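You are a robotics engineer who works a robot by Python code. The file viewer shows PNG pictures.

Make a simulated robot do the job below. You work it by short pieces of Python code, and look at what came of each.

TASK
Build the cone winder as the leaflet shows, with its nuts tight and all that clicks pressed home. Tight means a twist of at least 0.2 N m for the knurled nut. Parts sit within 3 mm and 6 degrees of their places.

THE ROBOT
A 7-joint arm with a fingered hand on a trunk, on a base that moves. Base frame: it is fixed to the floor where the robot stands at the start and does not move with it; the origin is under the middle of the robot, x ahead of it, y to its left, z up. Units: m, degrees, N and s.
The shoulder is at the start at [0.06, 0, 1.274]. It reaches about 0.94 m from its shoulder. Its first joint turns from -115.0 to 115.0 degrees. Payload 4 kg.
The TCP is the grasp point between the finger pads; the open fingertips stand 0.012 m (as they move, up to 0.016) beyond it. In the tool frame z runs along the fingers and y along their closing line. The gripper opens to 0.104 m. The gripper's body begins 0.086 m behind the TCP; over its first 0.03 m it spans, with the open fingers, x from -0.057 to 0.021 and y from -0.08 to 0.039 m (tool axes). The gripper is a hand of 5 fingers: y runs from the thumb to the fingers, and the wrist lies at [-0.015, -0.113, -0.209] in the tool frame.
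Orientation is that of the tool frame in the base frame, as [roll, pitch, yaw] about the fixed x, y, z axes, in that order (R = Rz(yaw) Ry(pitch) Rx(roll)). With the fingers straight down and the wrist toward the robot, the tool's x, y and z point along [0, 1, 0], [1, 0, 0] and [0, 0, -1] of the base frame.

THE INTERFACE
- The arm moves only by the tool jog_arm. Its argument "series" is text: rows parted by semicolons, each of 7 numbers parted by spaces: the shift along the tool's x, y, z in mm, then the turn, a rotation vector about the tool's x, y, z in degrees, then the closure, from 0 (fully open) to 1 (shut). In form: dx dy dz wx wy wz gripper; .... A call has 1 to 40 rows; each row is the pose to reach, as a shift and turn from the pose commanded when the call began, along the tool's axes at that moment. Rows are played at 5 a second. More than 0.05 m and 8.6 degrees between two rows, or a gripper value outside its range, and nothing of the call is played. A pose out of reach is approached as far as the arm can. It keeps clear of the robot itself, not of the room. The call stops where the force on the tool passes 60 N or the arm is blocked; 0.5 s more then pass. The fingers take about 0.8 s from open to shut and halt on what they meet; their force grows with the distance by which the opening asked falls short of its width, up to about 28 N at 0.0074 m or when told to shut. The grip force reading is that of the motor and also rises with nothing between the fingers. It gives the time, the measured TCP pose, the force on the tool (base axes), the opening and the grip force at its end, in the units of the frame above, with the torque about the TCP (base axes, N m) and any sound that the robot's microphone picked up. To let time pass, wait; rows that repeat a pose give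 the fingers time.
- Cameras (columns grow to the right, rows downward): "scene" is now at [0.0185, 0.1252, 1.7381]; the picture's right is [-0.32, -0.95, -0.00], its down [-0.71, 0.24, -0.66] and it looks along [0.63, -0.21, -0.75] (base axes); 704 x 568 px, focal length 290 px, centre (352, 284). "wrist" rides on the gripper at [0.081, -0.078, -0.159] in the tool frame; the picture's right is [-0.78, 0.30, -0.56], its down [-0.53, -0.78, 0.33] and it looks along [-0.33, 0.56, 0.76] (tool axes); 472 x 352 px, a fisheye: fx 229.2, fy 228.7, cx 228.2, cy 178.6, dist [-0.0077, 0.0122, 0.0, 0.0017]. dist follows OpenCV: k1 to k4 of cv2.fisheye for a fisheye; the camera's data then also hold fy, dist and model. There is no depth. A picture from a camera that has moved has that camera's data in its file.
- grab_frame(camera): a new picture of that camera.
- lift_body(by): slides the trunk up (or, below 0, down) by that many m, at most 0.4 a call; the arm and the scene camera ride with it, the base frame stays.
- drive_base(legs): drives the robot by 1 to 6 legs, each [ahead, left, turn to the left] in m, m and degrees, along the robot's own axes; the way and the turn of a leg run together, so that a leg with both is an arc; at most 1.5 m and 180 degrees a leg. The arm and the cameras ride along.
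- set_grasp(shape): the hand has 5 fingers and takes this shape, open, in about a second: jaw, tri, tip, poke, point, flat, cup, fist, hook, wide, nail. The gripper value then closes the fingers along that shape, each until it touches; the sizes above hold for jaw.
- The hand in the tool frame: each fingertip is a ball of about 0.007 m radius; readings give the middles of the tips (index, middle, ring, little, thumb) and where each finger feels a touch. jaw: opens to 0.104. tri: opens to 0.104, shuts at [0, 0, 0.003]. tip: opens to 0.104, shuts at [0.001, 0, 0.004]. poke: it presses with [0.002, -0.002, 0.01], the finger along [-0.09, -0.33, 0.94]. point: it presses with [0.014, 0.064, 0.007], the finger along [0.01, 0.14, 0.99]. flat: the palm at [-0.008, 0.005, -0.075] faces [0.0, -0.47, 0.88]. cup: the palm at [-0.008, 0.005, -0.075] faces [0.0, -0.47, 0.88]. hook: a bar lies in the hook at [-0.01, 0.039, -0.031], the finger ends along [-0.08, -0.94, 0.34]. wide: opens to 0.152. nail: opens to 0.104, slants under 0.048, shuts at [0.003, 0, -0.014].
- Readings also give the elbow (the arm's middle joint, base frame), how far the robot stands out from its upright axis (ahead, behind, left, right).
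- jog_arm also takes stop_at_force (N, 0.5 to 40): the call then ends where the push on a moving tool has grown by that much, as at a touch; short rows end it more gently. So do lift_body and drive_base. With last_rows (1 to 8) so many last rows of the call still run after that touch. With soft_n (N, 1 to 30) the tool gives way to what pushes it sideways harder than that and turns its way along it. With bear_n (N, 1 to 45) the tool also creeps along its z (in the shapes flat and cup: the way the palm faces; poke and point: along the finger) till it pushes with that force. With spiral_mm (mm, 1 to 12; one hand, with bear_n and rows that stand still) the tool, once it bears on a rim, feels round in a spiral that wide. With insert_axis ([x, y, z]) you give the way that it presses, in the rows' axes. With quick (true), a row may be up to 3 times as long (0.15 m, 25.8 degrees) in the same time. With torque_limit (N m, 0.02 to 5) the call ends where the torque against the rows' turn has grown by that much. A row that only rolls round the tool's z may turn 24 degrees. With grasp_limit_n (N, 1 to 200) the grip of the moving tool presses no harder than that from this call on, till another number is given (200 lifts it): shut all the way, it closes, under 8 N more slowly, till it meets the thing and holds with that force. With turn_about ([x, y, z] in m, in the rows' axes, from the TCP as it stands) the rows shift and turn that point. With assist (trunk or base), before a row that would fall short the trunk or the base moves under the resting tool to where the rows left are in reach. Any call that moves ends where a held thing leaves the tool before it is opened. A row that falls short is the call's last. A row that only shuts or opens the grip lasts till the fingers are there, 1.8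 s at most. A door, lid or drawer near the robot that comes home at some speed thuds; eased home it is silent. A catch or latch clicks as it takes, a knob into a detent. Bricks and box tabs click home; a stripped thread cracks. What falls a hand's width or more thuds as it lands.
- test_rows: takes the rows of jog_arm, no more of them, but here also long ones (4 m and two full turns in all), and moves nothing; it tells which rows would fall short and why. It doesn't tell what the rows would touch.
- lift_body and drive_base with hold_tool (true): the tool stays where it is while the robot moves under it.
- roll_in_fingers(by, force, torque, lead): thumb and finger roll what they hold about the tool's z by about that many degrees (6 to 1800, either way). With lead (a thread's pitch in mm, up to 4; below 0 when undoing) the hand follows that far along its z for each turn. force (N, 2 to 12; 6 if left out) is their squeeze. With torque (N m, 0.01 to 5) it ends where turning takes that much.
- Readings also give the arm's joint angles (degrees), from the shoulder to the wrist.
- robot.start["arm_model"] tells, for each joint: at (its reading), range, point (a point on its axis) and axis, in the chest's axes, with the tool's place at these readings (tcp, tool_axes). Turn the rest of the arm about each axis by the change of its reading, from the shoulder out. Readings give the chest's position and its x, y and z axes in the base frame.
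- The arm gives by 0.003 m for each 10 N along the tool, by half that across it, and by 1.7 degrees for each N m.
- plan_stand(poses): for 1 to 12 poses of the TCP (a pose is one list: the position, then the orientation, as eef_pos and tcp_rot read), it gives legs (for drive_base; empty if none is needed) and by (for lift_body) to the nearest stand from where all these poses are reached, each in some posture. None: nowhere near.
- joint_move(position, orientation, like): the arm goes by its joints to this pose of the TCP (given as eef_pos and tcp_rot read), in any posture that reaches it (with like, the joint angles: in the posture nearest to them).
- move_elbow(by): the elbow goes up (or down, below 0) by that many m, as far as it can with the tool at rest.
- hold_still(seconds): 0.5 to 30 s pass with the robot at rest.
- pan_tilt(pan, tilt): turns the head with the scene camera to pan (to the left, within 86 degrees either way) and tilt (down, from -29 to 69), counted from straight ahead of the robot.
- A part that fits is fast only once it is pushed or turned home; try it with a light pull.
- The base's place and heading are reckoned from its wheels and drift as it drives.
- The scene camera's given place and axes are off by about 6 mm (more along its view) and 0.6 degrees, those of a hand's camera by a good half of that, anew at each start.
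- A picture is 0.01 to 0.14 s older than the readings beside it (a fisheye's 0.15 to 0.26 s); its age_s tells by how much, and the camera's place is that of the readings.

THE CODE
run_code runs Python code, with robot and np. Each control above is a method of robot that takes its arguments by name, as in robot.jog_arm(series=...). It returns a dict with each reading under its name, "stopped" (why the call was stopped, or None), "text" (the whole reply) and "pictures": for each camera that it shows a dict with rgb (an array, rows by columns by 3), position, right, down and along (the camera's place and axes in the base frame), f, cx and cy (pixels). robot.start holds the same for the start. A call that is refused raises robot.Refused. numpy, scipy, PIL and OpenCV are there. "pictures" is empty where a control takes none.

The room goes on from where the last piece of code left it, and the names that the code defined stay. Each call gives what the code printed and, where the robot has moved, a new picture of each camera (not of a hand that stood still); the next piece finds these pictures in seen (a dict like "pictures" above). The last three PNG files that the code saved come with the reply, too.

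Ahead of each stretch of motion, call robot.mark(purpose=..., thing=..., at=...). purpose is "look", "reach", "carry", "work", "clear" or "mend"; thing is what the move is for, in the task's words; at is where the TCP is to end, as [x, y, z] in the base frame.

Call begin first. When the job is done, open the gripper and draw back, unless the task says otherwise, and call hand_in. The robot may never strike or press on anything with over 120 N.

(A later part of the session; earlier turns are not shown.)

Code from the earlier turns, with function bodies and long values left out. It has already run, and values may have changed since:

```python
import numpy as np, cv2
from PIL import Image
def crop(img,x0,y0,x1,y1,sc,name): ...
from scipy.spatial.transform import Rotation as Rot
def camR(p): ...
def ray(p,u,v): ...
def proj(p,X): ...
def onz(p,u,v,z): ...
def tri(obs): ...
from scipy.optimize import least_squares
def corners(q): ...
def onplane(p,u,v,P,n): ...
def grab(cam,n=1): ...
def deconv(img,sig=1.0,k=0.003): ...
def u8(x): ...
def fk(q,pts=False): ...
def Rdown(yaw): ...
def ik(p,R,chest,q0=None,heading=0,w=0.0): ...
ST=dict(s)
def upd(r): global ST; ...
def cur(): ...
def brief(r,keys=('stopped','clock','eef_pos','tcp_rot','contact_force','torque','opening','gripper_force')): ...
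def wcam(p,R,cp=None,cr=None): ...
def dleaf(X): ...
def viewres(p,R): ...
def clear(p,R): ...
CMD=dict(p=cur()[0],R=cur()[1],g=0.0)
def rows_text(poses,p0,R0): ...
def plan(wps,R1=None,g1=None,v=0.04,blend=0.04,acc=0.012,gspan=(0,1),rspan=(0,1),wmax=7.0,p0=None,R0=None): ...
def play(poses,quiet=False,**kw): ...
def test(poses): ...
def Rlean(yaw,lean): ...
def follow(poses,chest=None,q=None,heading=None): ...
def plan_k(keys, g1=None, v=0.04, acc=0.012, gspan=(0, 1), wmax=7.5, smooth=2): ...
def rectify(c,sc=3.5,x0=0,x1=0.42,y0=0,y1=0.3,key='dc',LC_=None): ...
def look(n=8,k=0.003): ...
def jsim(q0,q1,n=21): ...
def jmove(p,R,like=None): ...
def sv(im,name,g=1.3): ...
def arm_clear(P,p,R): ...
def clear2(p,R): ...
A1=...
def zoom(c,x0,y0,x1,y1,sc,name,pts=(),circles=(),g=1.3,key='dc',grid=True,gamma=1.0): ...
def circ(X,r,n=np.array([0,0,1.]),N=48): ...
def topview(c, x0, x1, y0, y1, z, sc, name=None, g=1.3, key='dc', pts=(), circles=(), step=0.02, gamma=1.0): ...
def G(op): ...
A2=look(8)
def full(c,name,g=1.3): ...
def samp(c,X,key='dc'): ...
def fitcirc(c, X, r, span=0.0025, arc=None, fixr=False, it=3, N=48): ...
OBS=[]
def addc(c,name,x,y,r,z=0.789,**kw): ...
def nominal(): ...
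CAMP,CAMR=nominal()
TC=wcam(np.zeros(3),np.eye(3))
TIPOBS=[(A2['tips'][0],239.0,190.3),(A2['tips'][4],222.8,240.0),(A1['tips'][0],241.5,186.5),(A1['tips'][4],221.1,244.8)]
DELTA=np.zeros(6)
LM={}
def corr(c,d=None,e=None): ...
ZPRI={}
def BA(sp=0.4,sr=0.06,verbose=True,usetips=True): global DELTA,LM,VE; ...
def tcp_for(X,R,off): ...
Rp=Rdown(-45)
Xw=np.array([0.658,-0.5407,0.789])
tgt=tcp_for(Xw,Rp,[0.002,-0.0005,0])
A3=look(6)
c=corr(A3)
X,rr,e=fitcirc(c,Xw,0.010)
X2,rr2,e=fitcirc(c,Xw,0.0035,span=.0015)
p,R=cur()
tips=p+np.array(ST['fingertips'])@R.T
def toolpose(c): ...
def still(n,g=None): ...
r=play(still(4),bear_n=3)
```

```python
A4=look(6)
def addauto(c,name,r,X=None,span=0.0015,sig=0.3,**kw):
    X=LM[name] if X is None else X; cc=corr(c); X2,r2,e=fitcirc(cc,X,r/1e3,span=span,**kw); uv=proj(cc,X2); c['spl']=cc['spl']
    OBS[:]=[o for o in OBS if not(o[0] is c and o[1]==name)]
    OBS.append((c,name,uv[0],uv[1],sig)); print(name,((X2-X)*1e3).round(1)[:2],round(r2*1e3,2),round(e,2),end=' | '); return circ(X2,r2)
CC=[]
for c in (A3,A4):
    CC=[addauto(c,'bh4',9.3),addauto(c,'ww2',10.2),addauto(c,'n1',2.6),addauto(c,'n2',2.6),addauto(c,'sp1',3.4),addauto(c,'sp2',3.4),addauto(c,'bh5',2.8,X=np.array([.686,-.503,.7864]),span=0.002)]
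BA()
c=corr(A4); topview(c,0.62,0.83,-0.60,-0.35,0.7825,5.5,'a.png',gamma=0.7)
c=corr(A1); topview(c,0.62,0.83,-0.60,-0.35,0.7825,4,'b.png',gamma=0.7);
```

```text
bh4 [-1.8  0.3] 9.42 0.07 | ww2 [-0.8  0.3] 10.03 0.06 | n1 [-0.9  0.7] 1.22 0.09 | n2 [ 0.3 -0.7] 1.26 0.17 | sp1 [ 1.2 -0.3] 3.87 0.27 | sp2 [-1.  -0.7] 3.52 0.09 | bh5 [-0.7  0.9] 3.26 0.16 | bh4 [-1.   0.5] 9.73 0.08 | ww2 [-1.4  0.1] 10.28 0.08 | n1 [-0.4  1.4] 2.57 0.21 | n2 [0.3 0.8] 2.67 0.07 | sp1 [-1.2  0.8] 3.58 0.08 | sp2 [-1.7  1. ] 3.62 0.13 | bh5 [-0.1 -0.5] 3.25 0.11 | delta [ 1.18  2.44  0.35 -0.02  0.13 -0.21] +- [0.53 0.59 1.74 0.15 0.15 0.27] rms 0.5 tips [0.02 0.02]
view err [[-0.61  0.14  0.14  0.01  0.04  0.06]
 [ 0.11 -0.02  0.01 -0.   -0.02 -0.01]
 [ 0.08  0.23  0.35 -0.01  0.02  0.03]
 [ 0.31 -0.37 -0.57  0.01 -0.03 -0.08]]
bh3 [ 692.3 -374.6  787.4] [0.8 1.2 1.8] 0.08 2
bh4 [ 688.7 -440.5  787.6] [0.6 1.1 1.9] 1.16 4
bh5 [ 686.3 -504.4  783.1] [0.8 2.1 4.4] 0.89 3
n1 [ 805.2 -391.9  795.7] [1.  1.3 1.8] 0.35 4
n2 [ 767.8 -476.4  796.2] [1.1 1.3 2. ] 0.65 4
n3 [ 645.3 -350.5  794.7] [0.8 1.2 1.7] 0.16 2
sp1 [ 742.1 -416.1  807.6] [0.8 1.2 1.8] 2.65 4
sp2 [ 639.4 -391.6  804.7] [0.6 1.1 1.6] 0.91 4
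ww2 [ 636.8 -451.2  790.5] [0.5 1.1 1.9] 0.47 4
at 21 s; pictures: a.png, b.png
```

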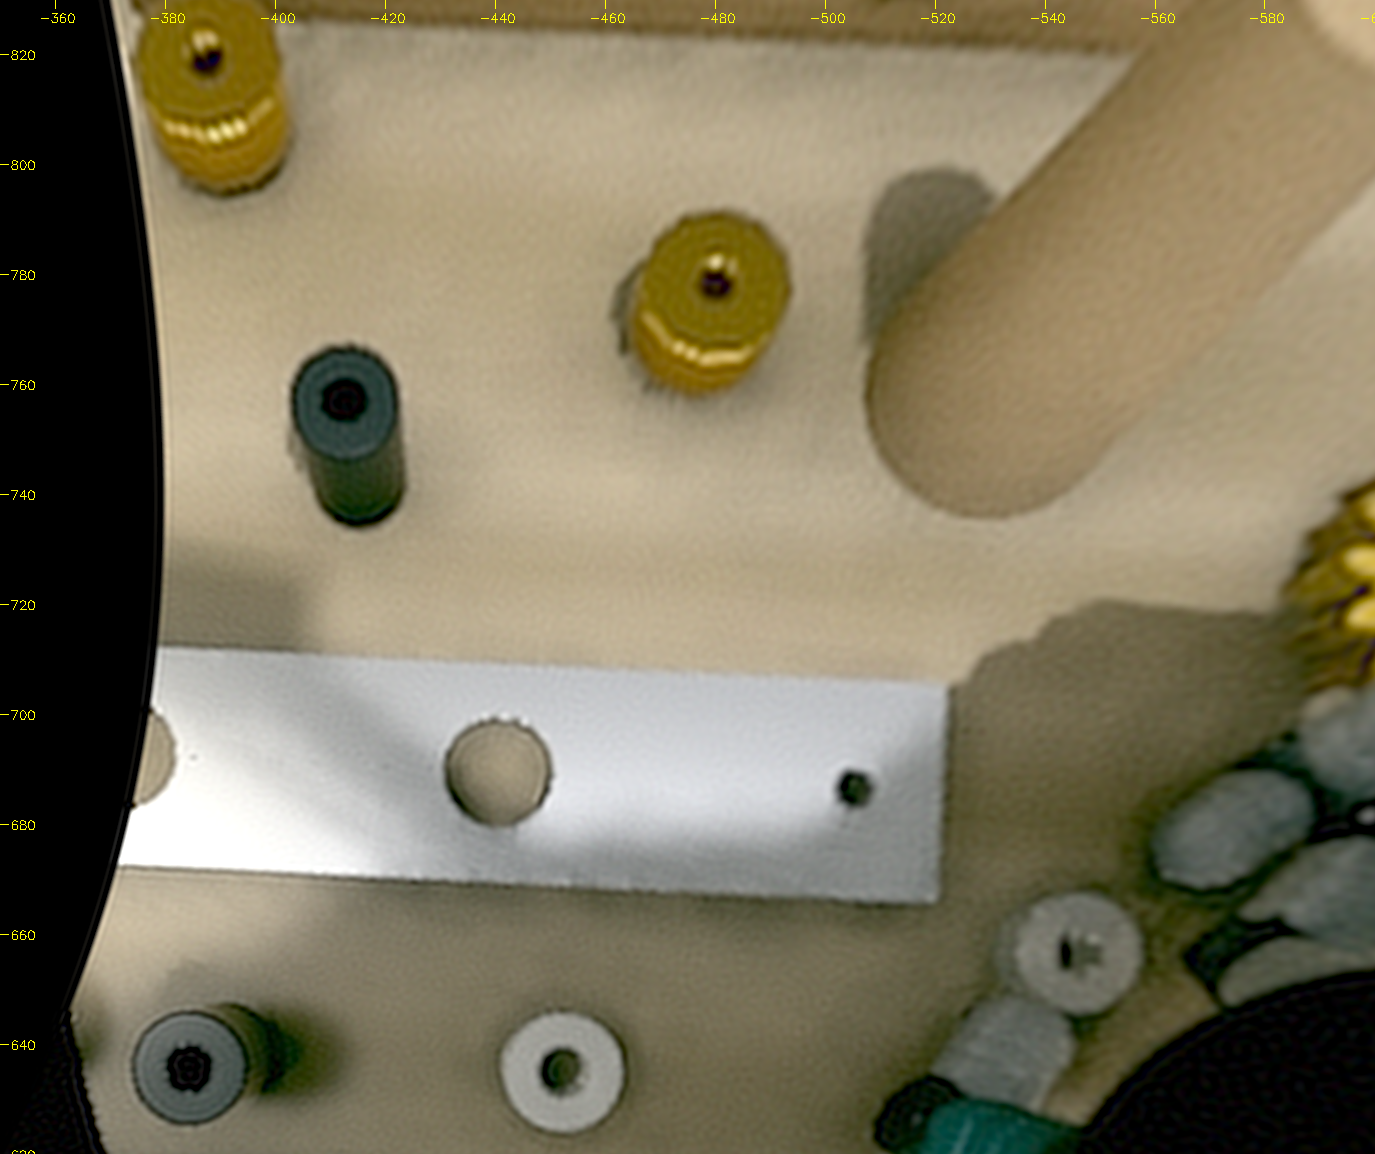

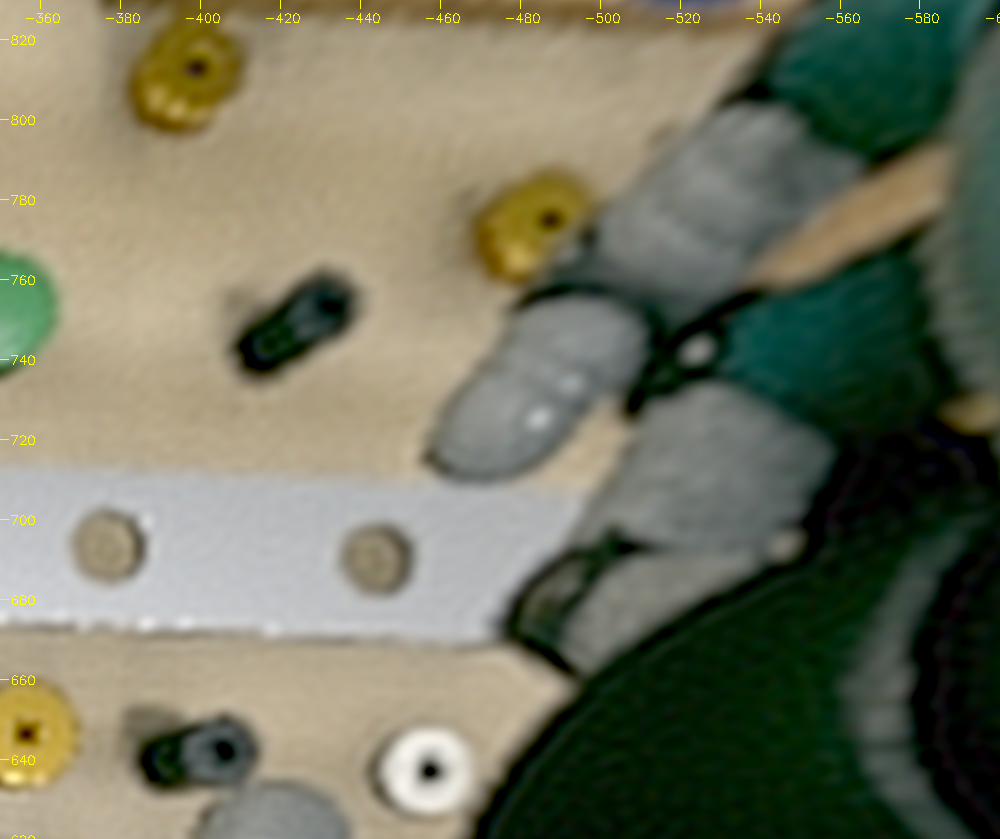

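```python
OBS[:]=[o for o in OBS if not(o[0] is A3 and o[1] in('sp1','n1','n2')) and not (o[0] is A1 and o[1]=='sp1')]
def az(c,X): d=np.array(c['position'])-X; return np.degrees(np.arctan2(d[1],d[0]))
for c in (A1,A2,A3,A4):
    X=np.array([.7425,-.4155,.783]); a=az(c,X); addauto(c,'sp1foot',8,X=X,arc=(a-80,a+80),fixr=True,span=0.002)
    if c is not A1:
        X=np.array([.757,-.529,.783]); a=az(c,X); addauto(c,'conefoot',21.5,X=X,arc=(a-80,a+80),span=0.002)
        X=np.array([.657,-.5405,.7905]); addauto(c,'ww3',10.1,X=X,fixr=True,span=0.002)
    print()
BA()
ZPRI['sp1foot']=(0.7875,0.0006); ZPRI['conefoot']=(0.7875,0.0008); BA()
```

```text
sp1foot [ 0.8 -1. ] 8.0 0.39 | 
sp1foot [ 0.4 -0.8] 8.0 0.08 | conefoot [ 1.2 -0.9] 22.59 0.15 | ww3 [0.7 0.8] 10.1 0.17 | 
sp1foot [-2.6 -0.7] 8.0 0.1 | conefoot [-1.5  1.6] 22.12 0.06 | ww3 [-0.   2.6] 10.1 0.2 | 
sp1foot [-0.8  0.1] 8.0 0.14 | conefoot [ 0.9 -0.3] 22.71 0.1 | ww3 [-0.1  0.1] 10.1 0.31 | 
delta [ 1.5   2.29  0.28 -0.06  0.03 -0.17] +- [0.56 0.59 1.74 0.15 0.16 0.27] rms 0.14 tips [0.03 0.03]
view err [[-0.69  0.15 -0.16  0.01  0.06  0.1 ]
 [ 0.1   0.04  0.02  0.   -0.02 -0.  ]
 [ 0.18  0.11  2.56 -0.01 -0.02 -0.02]
 [ 0.26 -0.32 -1.01  0.   -0.01 -0.05]]
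bh3 [ 692.3 -374.3  787. ] [0.8 1.2 1.8] 0.07 2
bh4 [ 688.9 -440.5  786.9] [0.6 1.1 2. ] 0.09 4
bh5 [ 685.5 -502.   789. ] [0.7 1.9 3.8] 0.09 3
conefoot [ 757.7 -529.3  782.7] [1.6 1.9 3.1] 0.12 3
n1 [ 805.6 -391.8  795.2] [1.1 1.3 1.9] 0.39 3
n2 [ 768.  -476.1  795.4] [1.1 1.3 2.1] 0.23 3
n3 [ 645.1 -350.1  794.4] [0.8 1.2 1.7] 0.11 2
sp1 [ 742.5 -415.7  805.7] [1.3 1.2 2.6] 0.01 2
sp1foot [ 742.  -415.7  782.7] [0.9 1.2 1.9] 0.78 4
sp2 [ 639.3 -391.3  804.5] [0.6 1.1 1.7] 0.2 4
ww2 [ 636.6 -451.3  789.7] [0.5 1.1 1.9] 0.26 4
ww3 [ 657.1 -537.7  793.4] [0.4 2.1 3.2] 0.17 3
delta [ 1.5   2.06 -3.01  0.05  0.04 -0.16] +- [0.56 0.61 1.26 0.15 0.15 0.27] rms 0.15 tips [-0.07  0.07]
view err [[-0.8   0.22 -0.14  0.02  0.06  0.1 ]
 [ 0.17 -0.12  0.07 -0.02 -0.03 -0.01]
 [ 0.16  0.16  2.93 -0.   -0.02 -0.02]
 [ 0.25 -0.27 -0.65  0.   -0.01 -0.04]]
bh3 [ 692.  -372.6  790.4] [0.8 1.  1.2] 0.06 2
bh4 [ 688.7 -438.4  790.6] [0.6 0.9 1.3] 0.09 4
bh5 [ 685.3 -499.6  793. ] [0.7 1.6 3.3] 0.1 3
conefoot [ 756.8 -526.3  787.4] [0.9 0.9 0.8] 0.15 3
n1 [ 804.9 -389.9  798.9] [1.  1.2 1.2] 0.28 3
n2 [ 767.4 -473.8  799.3] [1.  1.  1.4] 0.25 3
n3 [ 645.  -348.5  797.6] [0.8 1.  1.2] 0.15 2
sp1 [ 741.9 -413.7  809.5] [1.2 1.  2. ] 0.0 2
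sp1foot [ 741.2 -413.8  787.1] [0.8 1.  0.6] 0.87 4
sp2 [ 639.2 -389.5  807.8] [0.6 0.9 1.1] 0.2 4
ww2 [ 636.7 -449.3  793.1] [0.5 0.8 1.4] 0.28 4
ww3 [ 657.1 -535.1  797.4] [0.5 1.8 2.6] 0.16 3
at 21 s; pictures: none, as the robot has not moved
```

```python
import inspect
A1['sig']=np.array([1,1,1.5]);A2['sig']=np.array([1,1,2.5]);A3['sig']=np.array([.5,.5,3.])
def BA(sp=0.4,sr=0.06,verbose=True,usetips=True):
    global DELTA,LM,VE
    vs=[]; 
    for o in OBS:
        if not any(o[0] is v for v in vs): vs.append(o[0])
    vi=[[i for i,v in enumerate(vs) if v is o[0]][0] for o in OBS]
    names=sorted({o[1] for o in OBS if sum(p[1]==o[1] for p in OBS)>1 or o[1] in ZPRI}); use=[k for k,o in enumerate(OBS) if o[1] in names]
    X0=[]
    for n in names:
        ob=[(corr(o[0]),o[2],o[3]) for o in OBS if o[1]==n]
        X0.append(LM[n] if n in LM else onz(*ob[0],ZPRI[n][0]) if n in ZPRI else tri(ob)[0])
    nv=len(vs); li=np.array([names.index(OBS[k][1]) for k in use]); vv=np.array([vi[k] for k in use]); UV=np.array([OBS[k][2:4] for k in use]); SG=np.array([OBS[k][4] for k in use])
    TP=np.array([t[0] for t in TIPOBS]); TU=np.array([t[1:] for t in TIPOBS]); SP=np.array([v.get('sig',np.ones(3)*sp) for v in vs]); SR=np.array([v.get('sigr',np.ones(3)*sr) for v in vs])
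    def res(x,raw=False):
        d=x[:6]; E=x[6:6+6*nv].reshape(nv,6); X=x[6+6*nv:].reshape(-1,3)*1e-3; r=np.zeros((len(use),2))
        for i,v in enumerate(vs):
            m=vv==i
            if m.any(): r[m]=proj(corr(v,d,E[i]),X[li[m]])-UV[m]
        rt=proj(corr(TC,d),TP)-TU
        if raw: return r,rt
        zp=[(X[names.index(n),2]-z)/sz for n,(z,sz) in ZPRI.items() if n in names]
        return np.r_[(r/SG[:,None]).ravel(),rt.ravel()/0.7*usetips,d[:3]/np.array([2.5,2.5,4]),d[3:]/0.3,(E[:,:3]/SP).ravel(),(E[:,3:]/SR).ravel(),zp]
    o=least_squares(res,np.r_[DELTA,np.zeros(6*nv),np.ravel(X0)*1e3],loss='soft_l1',f_scale=2)
    DELTA=o.x[:6]; VE={id(v):o.x[6+6*i:12+6*i] for i,v in enumerate(vs)}; LM.update(zip(names,o.x[6+6*nv:].reshape(-1,3)*1e-3)); r,rt=res(o.x,True)
    cov=np.linalg.inv(o.jac.T@o.jac); sd=np.sqrt(np.diag(cov))
    if verbose:
        print('delta',DELTA.round(2),'+-',sd[:6].round(2),'rms',r.std().round(2),'tips',rt.mean(0).round(2))
        print('view err',np.array(list(VE.values()))[-4:].round(2))
        for i,n in enumerate(names):
            if verbose is True or n in verbose: print(n,(LM[n]*1e3).round(1),sd[6+6*nv+3*i:9+6*nv+3*i].round(1),np.abs(r[li==i]).max().round(2),(li==i).sum())
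BA()
def intool(c,u,v,z):
    p,R=toolpose(c); X=onz(corr(c),u,v,z); return R.T@(X-p)
o=[o for o in OBS if o[1]=='ww3' and o[0] is A4][0]
for z in (0.793,0.7955): print(z,intool(A4,o[2],o[3],z))
print(toolpose(A4)[0])
```

```text
delta [ 1.41  2.06 -2.08 -0.    0.08 -0.03] +- [0.69 0.73 1.34 0.19 0.2  0.27] rms 0.14 tips [-0.03  0.06]
view err [[-1.19  0.4   0.38 -0.    0.02  0.1 ]
 [ 0.51 -0.53  0.42 -0.01 -0.01 -0.01]
 [ 0.01  0.27  3.96  0.01 -0.   -0.02]
 [ 0.08 -0.15  0.01 -0.   -0.01 -0.04]]
bh3 [ 692.2 -373.2  790.8] [0.8 1.1 1.2] 0.04 2
bh4 [ 688.7 -438.9  790.9] [0.7 0.9 1.3] 0.1 4
bh5 [ 685.1 -499.7  793.8] [0.8 1.6 3.3] 0.11 3
conefoot [ 756.6 -527.   787.5] [0.9 0.9 0.8] 0.12 3
n1 [ 804.7 -390.7  799.2] [1.2 1.2 1.2] 0.28 3
n2 [ 767.1 -474.4  799.5] [1.1 1.1 1.4] 0.24 3
n3 [ 645.3 -349.   797.9] [0.8 1.1 1.2] 0.13 2
sp1 [ 741.8 -414.4  809.8] [1.3 1.1 2. ] 0.02 2
sp1foot [ 741.3 -414.4  787.3] [0.9 1.  0.6] 0.84 4
sp2 [ 639.4 -389.9  808.2] [0.7 1.  1.1] 0.2 4
ww2 [ 636.7 -449.6  793.4] [0.6 0.9 1.4] 0.31 4
ww3 [ 657.  -535.   798.1] [0.5 1.9 2.7] 0.08 3
0.793 [ 0.0022 -0.0041 -0.0122]
0.7955 [ 0.0035 -0.0053 -0.0147]
[ 0.6582 -0.5431  0.7808]
at 21 s; pictures: none, as the robot has not moved
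```

```python
def rel(d=(0,0,0),g=None,w=(0,0,0)):  # pose shifted along tool axes (mm)
    return (CMD['p']+CMD['R']@np.array(d)*1e-3,CMD['R']@Rot.from_rotvec(np.radians(w)).as_matrix(),CMD['g'] if g is None else g)
def show(r):
    print('\n'.join(l for l in r['text'].split('\n') if not l.startswith(('trunk','robot x','stands','chest','head','shape','elbow','joints allow','eef_pos','tcp_rot','contact_f','torque','opening','gripper_f','clock'))))
r=play([rel((0,-2.5,0),1.0)]+[rel((0,-2.5,0),1.0)]*3,bear_n=3,grasp_limit_n=5); show(r)
if r['opening']>0.012:
    robot.mark(purpose='carry',thing='white washer',at=[0.86,0.19,0.81])
    r=play([rel((0,0,-8*k)) for k in (1,2,3,4,4,4)]); show(r)
    A5=look(6); zoom(corr(A5),190,165,270,280,9,'a.png',gamma=0.7)
```

```text
{'stopped': None, 'clock': 22.6, 'eef_pos': [0.656, -0.5423, 0.7812], 'tcp_rot': [179.8, -0.1, 44.9], 'contact_force': [1.4, -1.7, 3.5], 'torque': [0.03, -0.05, -0.01], 'opening': 0.0161, 'gripper_force': 3.5}
mean force: [0.94, -0.63, 3.28]
fingertips: [[0.0039, 0.0089, -0.0143], [-0.0091, -0.0039, -0.0474], [-0.0253, -0.0071, -0.0546], [-0.0354, -0.0085, -0.0621], [0.0017, -0.0227, -0.0147]]
touch: [[0.0063, 0.0104, -0.0086], -, -, -, [0.0024, -0.0161, -0.0155]]
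joint angles: [45.9, 77.4, 2.8, 60.5, 1.6, 4.9, -6.2]
{'stopped': None, 'clock': 23.9, 'eef_pos': [0.655, -0.5411, 0.8134], 'tcp_rot': [180.0, -0.1, 45.1], 'contact_force': [-0.2, -0.6, -0.3], 'torque': [-0.01, 0.07, 0.01], 'opening': 0.0129, 'gripper_force': 5.3}
mean force: [-0.07, 0.05, 0.05]
fingertips: [[0.0038, 0.0104, -0.0125], [-0.0088, -0.0031, -0.0565], [-0.0249, -0.006, -0.0634], [-0.0366, -0.0059, -0.0691], [0.0029, -0.0203, -0.0152]]
touch: [[0.0036, 0.0057, -0.0132], -, -, -, [0.0022, -0.0141, -0.014]]
joint angles: [45.8, 73.0, 2.6, 63.6, 1.7, 6.3, -5.9]
at 24 s; pictures: scene, wrist, a.png
```

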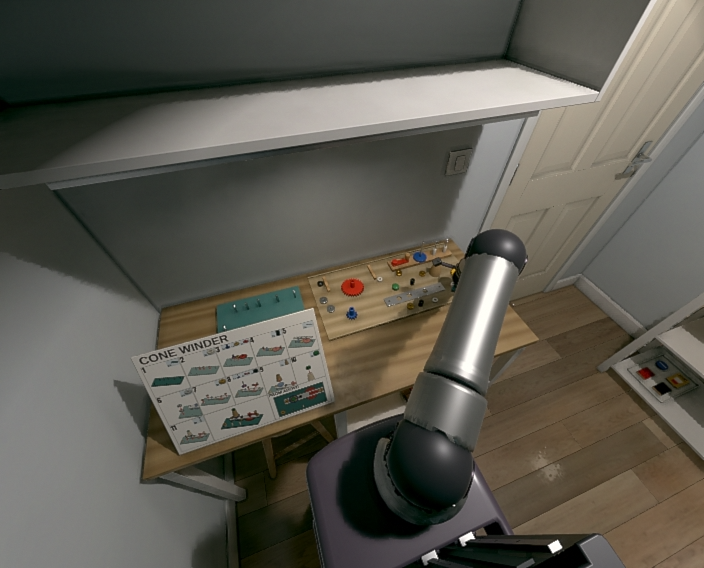

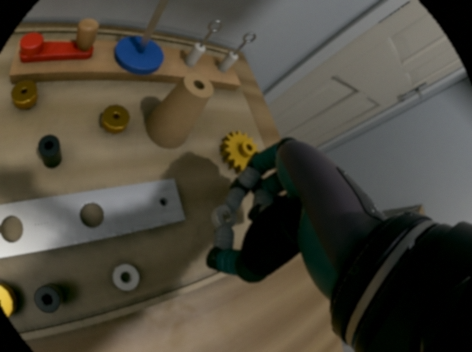

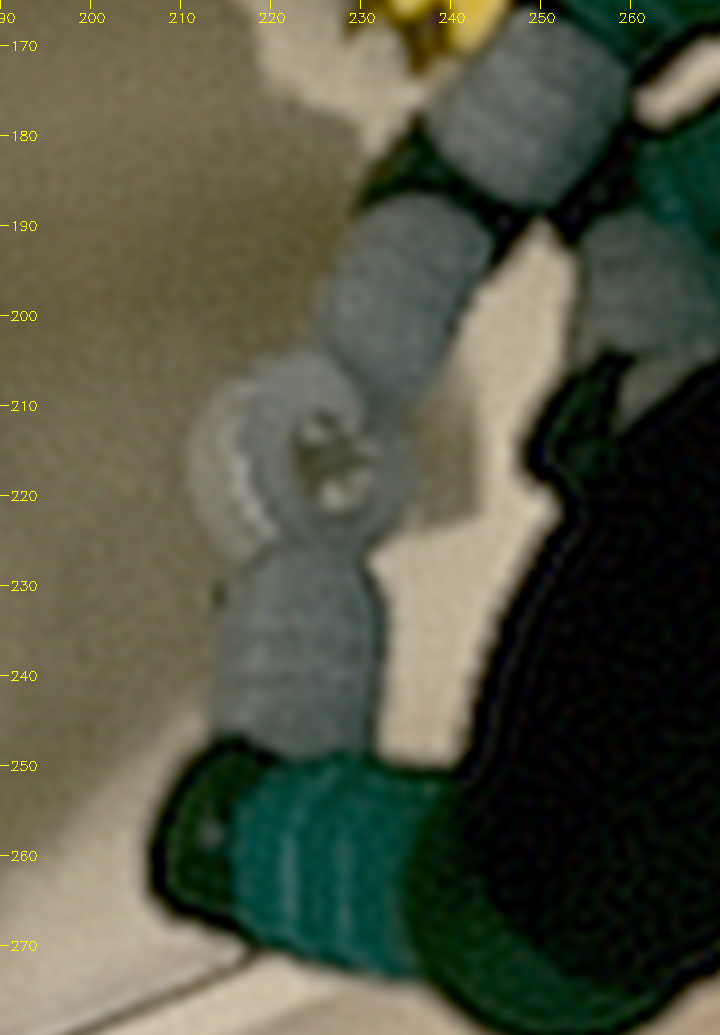

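```python
def tcam(c):
    t=corr(TC); t['dc']=c['dc']; return t
def cyl_edges(cam,C,n,r,h,rh=None,N=40):
    # C: centre of top face, n: up axis ; returns top circle, visible bottom arc, hole
    top=circ(C,r,n,N); bot=circ(C-n*h,r,n,N); vis=((bot-(C-n*h))*(cam['position']-bot)).sum(1)>0
    return top,bot,vis,(circ(C,rh,n,N) if rh else None)
def nvec(ax,ay,up=-1): 
    n=np.array([np.tan(np.radians(ax)),np.tan(np.radians(ay)),up]); return n/np.linalg.norm(n)
T5=tcam(A5)
# hand-picked edge points: top rim, bottom rim, hole
def fitpts(cam,sets,x0,r,h,rh,zpri,up=-1,free_h=False):
    def model(x):
        C=x[:3]*1e-3; n=nvec(x[3],x[4],up); hh=x[5]*1e-3
        return dict(top=circ(C,r,n,360),bot=circ(C-n*hh,r,n,360),hole=circ(C,rh,n,360))
    def res(x):
        m=model(x); o=[]
        for k,pts in sets.items():
            uv=proj(cam,m[k]); ctr=uv.mean(0)
            for q in np.array(pts,float):
                d=np.linalg.norm(uv-q,axis=1); j=d.argmin(); t=uv[(j+1)%360]-uv[j-1]; t/=np.linalg.norm(t); o.append((t[0]*(q-uv[j])[1]-t[1]*(q-uv[j])[0])/0.4)
        return np.r_[o,(x[2]-zpri[0])/zpri[1],(x[5]-h*1e3)/(1.5 if free_h else 0.1)]
    o=least_squares(res,np.r_[x0,h*1e3],diff_step=1e-4); return o.x,model(o.x),np.abs(o.fun).max()
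x,m,e=fitpts(T5,dict(top=[(222,204),(217.5,209),(216.5,214),(218,220),(221,224.5),(235.7,218),(234.5,223),(231,226)],bot=[(211,217),(212,211),(212.3,223),(215.5,227)],hole=[(222.5,215),(225.5,210.5),(231.5,217),(228,222)]),[4,-4,-16,0,0],0.010,0.008,0.004,(-17,1.5),free_h=True)
print(x,e)
o1=zoom(T5,200,190,250,245,14,None,gamma=0.8,g=1.8); o2=zoom(T5,200,190,250,245,14,None,circles=list(m.values()),gamma=0.8,g=1.8); Image.fromarray(np.hstack([o1,o2])).save('a.png')
```

```text
[  5.9535  -5.0503 -16.1842  -8.9858   0.4499   7.31  ] 3.3385589919902885
at 24 s; pictures: a.png
```

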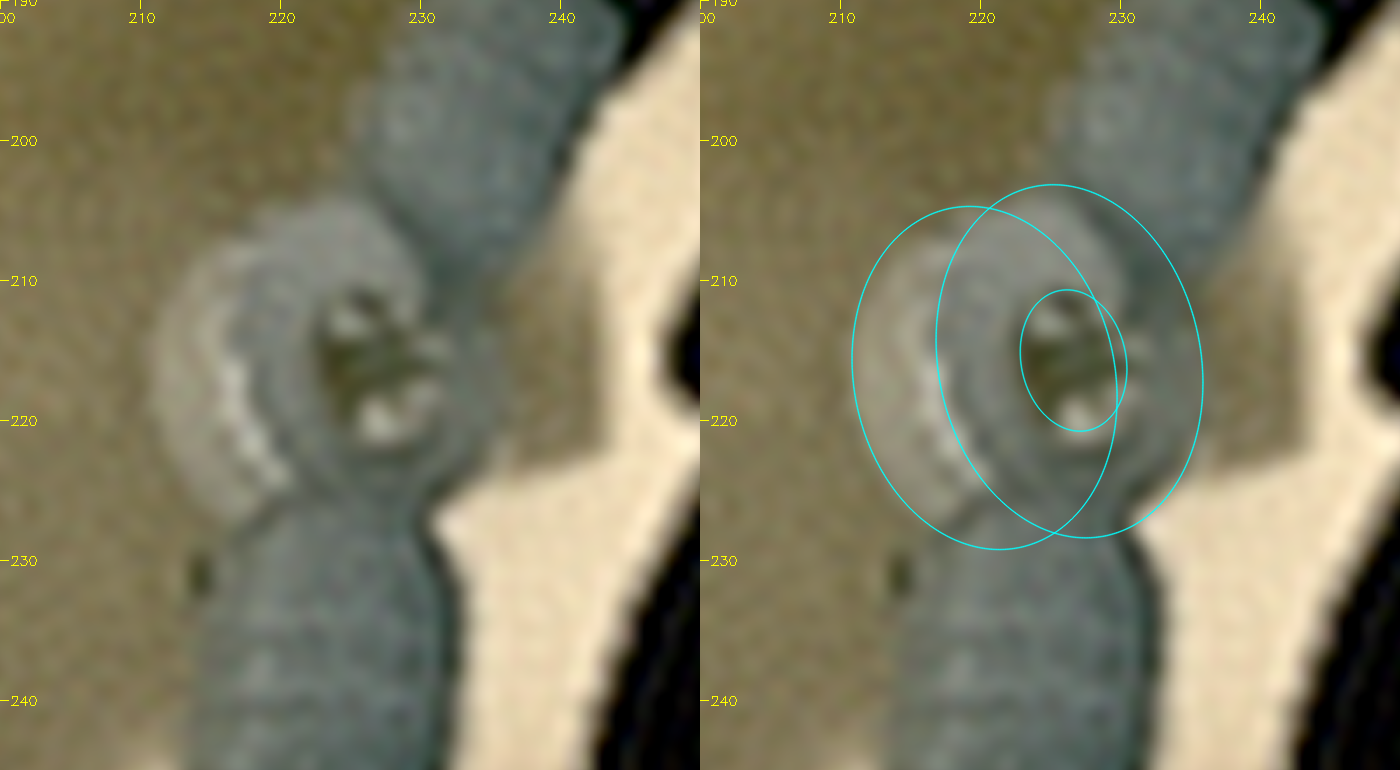

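```python
def check(poses,verbose=True):
    o=follow(poses); d=[arm_clear(P,p,R) for (q,e,P),(p,R,g) in zip(o,poses)]
    if verbose: print('rows',len(poses),'leaflet clear %.3f'%min(d),'ik err %.4f'%max(x[1] for x in o),'q',np.degrees(o[-1][0]).round())
    return min(d),max(x[1] for x in o)
def settle(pl,n=2): return pl+[pl[-1]]*n
pl=plan([[0.66,-0.52,0.885],[0.80,-0.25,0.90],[0.83,0.0,0.885]],Rdown(15),blend=0.08,rspan=(0.05,1)); check(pl)
r=play(settle(pl)); show(r); print(r['elbow'])
B1=look(10); full(B1,'a.png'); topview(corr(B1),0.73,0.95,-0.02,0.33,0.795,4,'b.png');
```

```text
rows 18 leaflet clear 0.094 ik err 0.0001 q [  6.  62.  16.  76.  -8.   8. -14.]
{'stopped': None, 'clock': 28.9, 'eef_pos': [0.8291, 0.0018, 0.885], 'tcp_rot': [-179.8, -0.1, 105.0], 'contact_force': [-0.8, 0.5, -0.3], 'torque': [-0.01, -0.02, -0.01], 'opening': 0.0129, 'gripper_force': 5.1}
mean force: [0.12, 0.18, -0.03]
fingertips: [[0.0035, 0.0089, -0.0134], [-0.0088, -0.0031, -0.0565], [-0.0263, -0.0047, -0.0643], [-0.037, -0.0054, -0.0692], [0.002, -0.0202, -0.0143]]
touch: [[0.0024, 0.0031, -0.012], -, -, -, [0.0024, -0.0136, -0.0136]]
joint angles: [6.3, 61.1, 15.9, 76.5, -7.7, 8.4, -14.1]
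[0.4801, -0.0951, 1.3433]
at 29 s; pictures: scene, wrist, a.png, b.png
```

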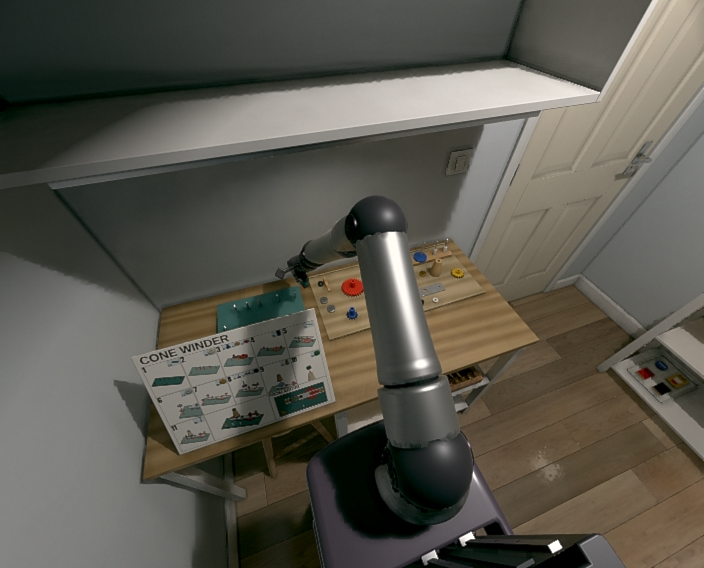

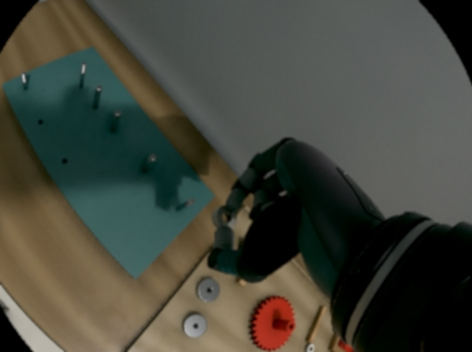

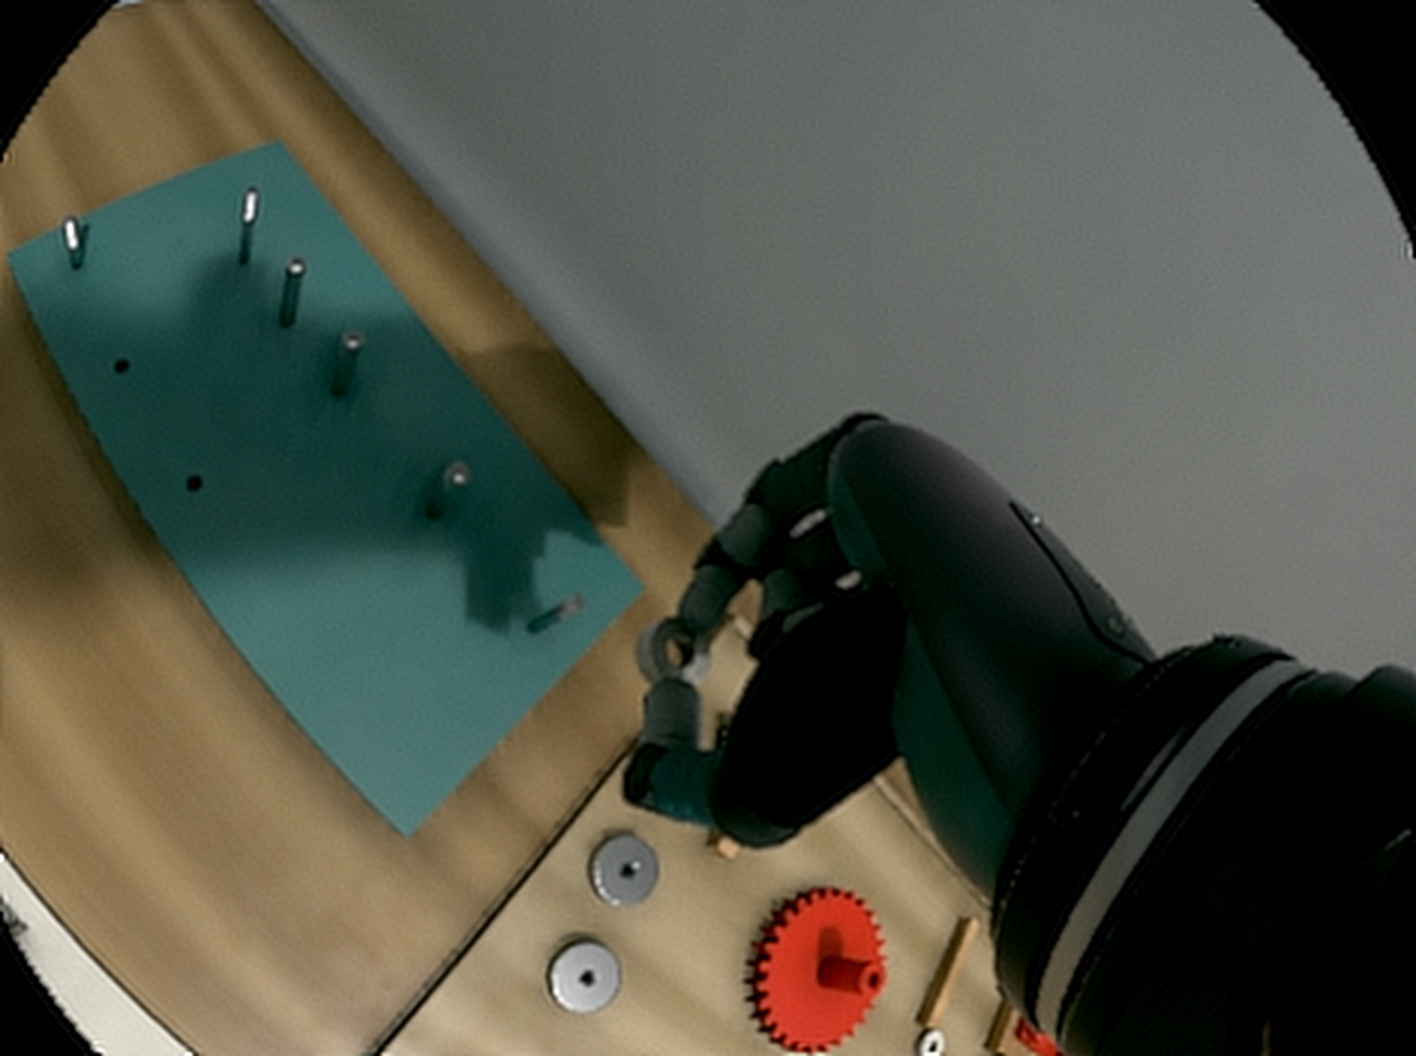

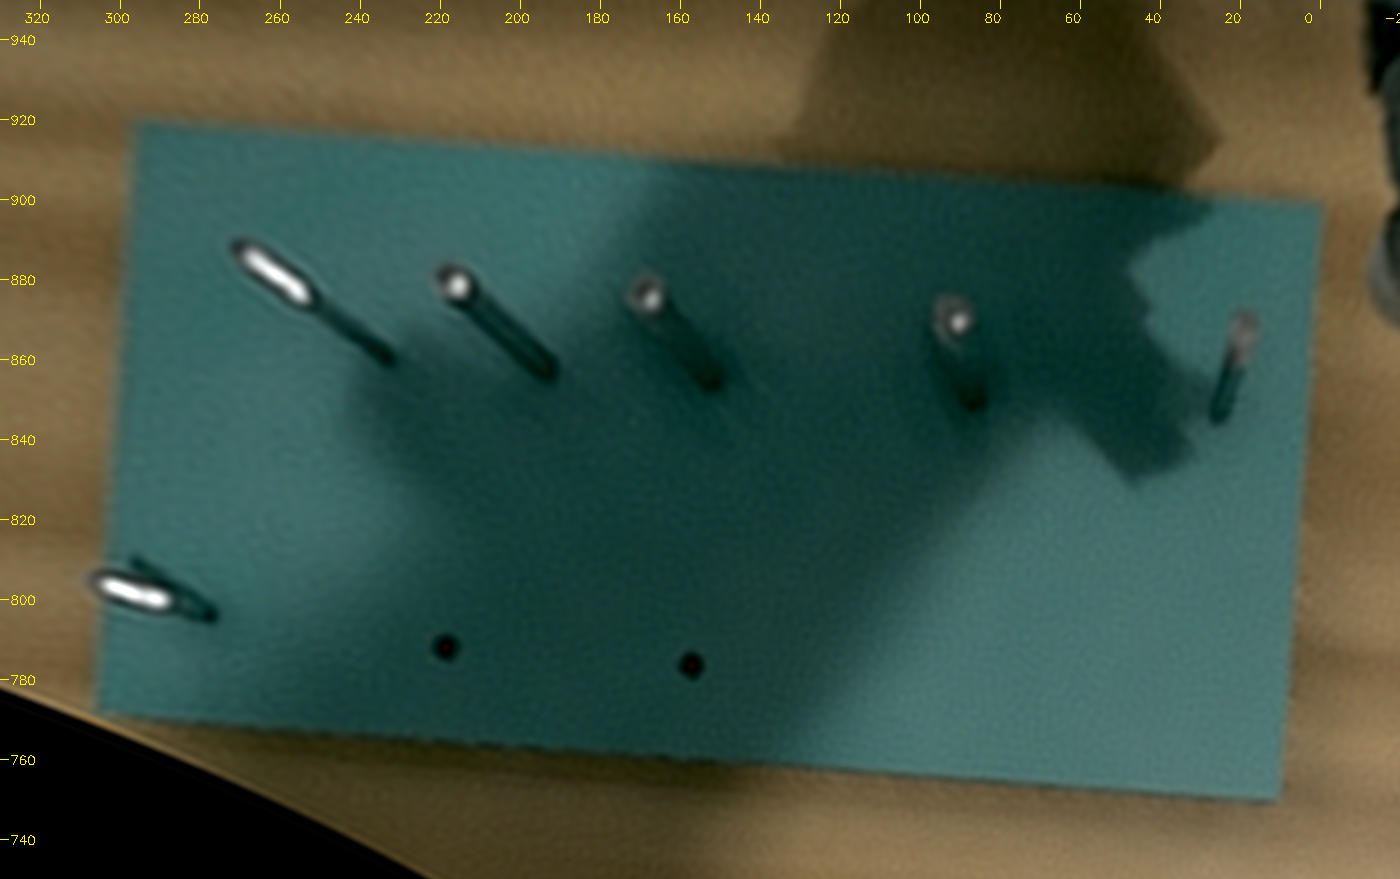

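```python
T=tcam(B1)
o1=zoom(T5,200,190,250,245,14,None,gamma=0.8,g=1.8); o2=zoom(T,200,190,250,245,14,None,gamma=0.7,g=2.2); Image.fromarray(np.hstack([o1,o2])).save('a.png')
zoom(corr(B1),10,50,220,230,7,'b.png',gamma=0.6,g=1.5);
```

```text
at 29 s; pictures: a.png, b.png
```

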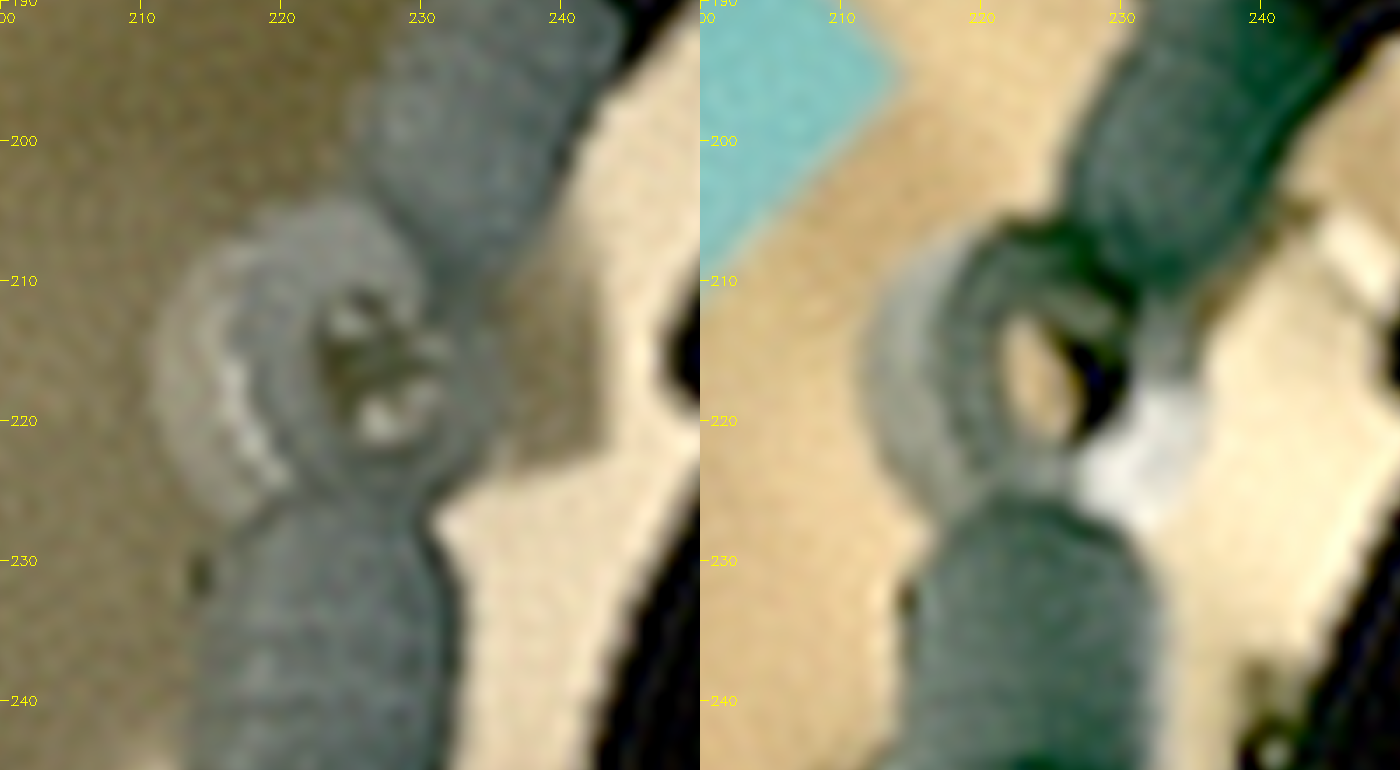

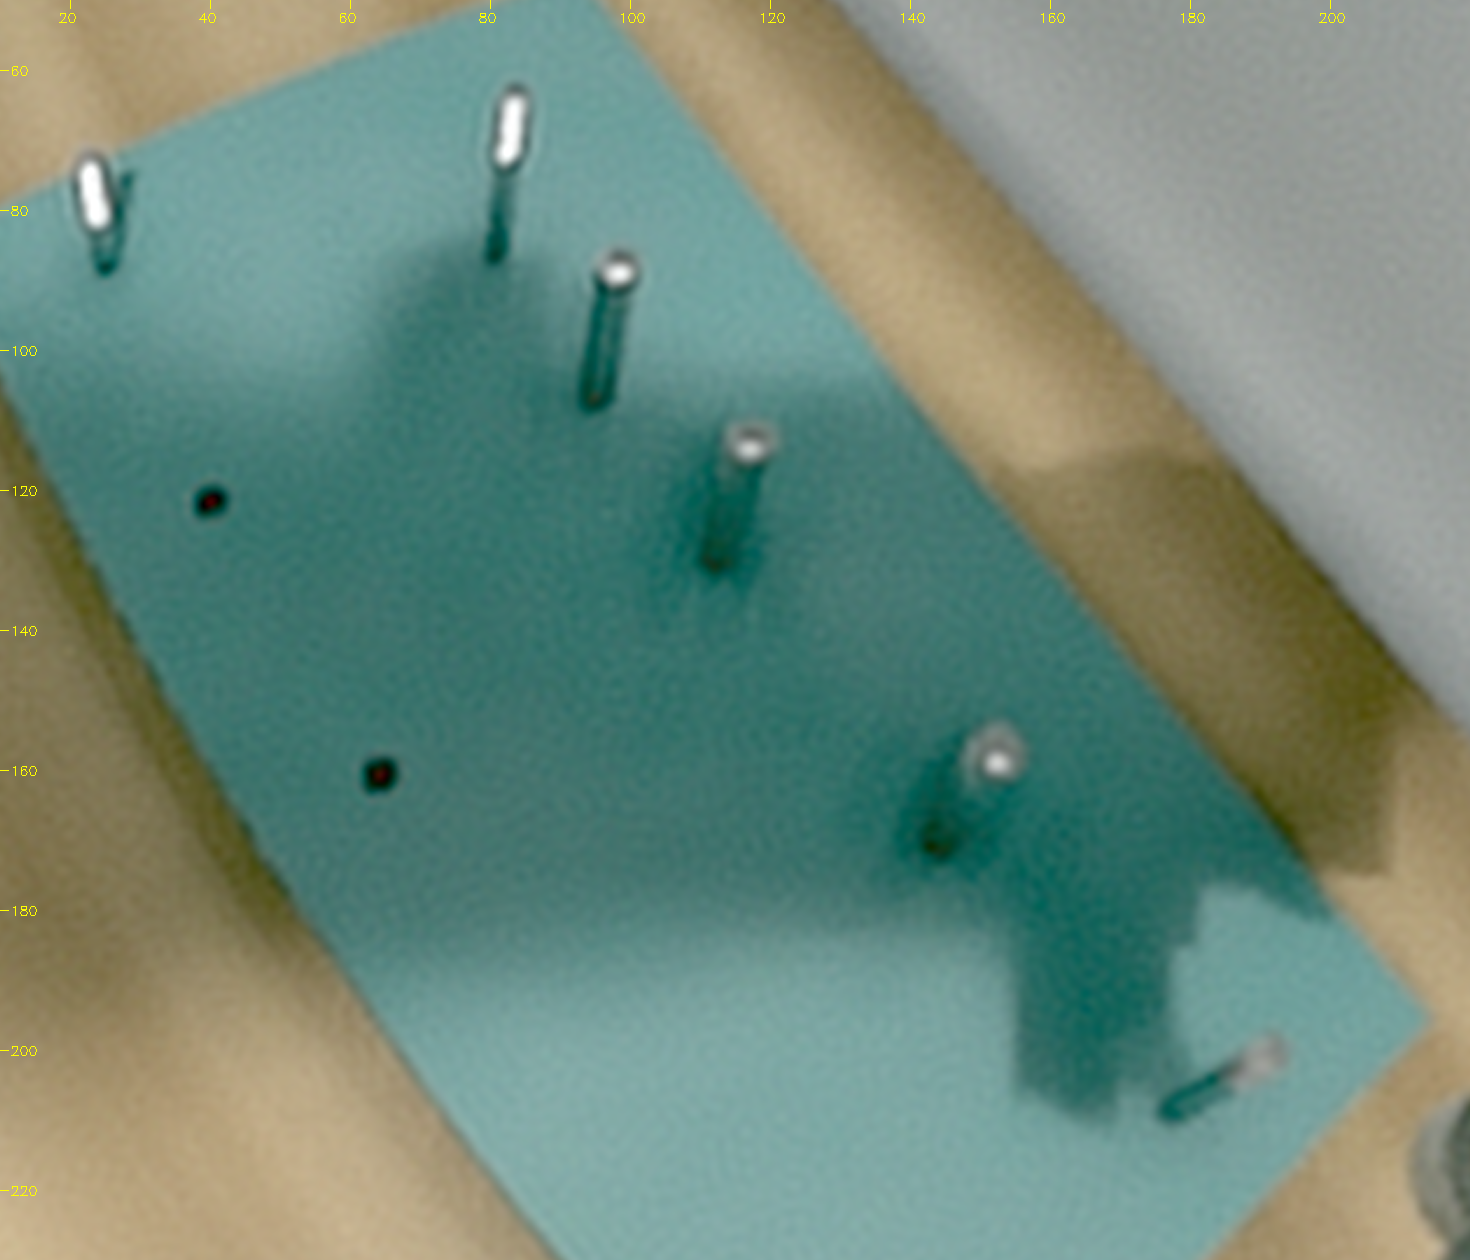

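```python
def above(X,R,off,zb):
    # TCP so that the tool point off (m) is over X at height zb
    p=np.array([X[0],X[1],zb])-R@np.array(off); return p
OFF=np.array([0.0058,-0.0047,-0.0075]); Rq=Rdown(35)
a1=np.array([0.8575,0.1937,0.833])
tgt=above(a1,Rq,OFF,0.848)
robot.mark(purpose='carry',thing='white washer',at=above(a1,Rq,OFF,0.796).tolist())
pl=plan([tgt+[0,-0.02,0.025],tgt],Rq,blend=0.04,acc=0.01); check(pl)
r=play(settle(pl)); show(r); print(r['elbow'])
B2=look(10); full(B2,'a.png'); zoom(corr(B2),120,130,300,330,6,'b.png',gamma=0.6,g=1.5);
```

```text
rows 9 leaflet clear 0.068 ik err 0.0001 q [ -8.  78.  23.  50. -12.  20. -22.]
{'stopped': None, 'clock': 31.5, 'eef_pos': [0.8621, 0.1936, 0.8408], 'tcp_rot': [-179.8, -0.1, 125.1], 'contact_force': [0.1, 0.1, -0.6], 'torque': [-0.01, -0.01, -0.01], 'opening': 0.0133, 'gripper_force': 5.0}
mean force: [0.25, 0.25, -0.03]
fingertips: [[0.0035, 0.0089, -0.0134], [-0.0088, -0.0031, -0.0565], [-0.0263, -0.0047, -0.0643], [-0.037, -0.0054, -0.0692], [0.0022, -0.0192, -0.0148]]
touch: [[0.0032, 0.0045, -0.0119], -, -, -, [0.0025, -0.0138, -0.014]]
joint angles: [-8.4, 77.5, 22.9, 51.5, -11.6, 19.3, -21.9]
[0.5178, -0.0136, 1.2513]
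at 32 s; pictures: scene, wrist, a.png, b.png
```

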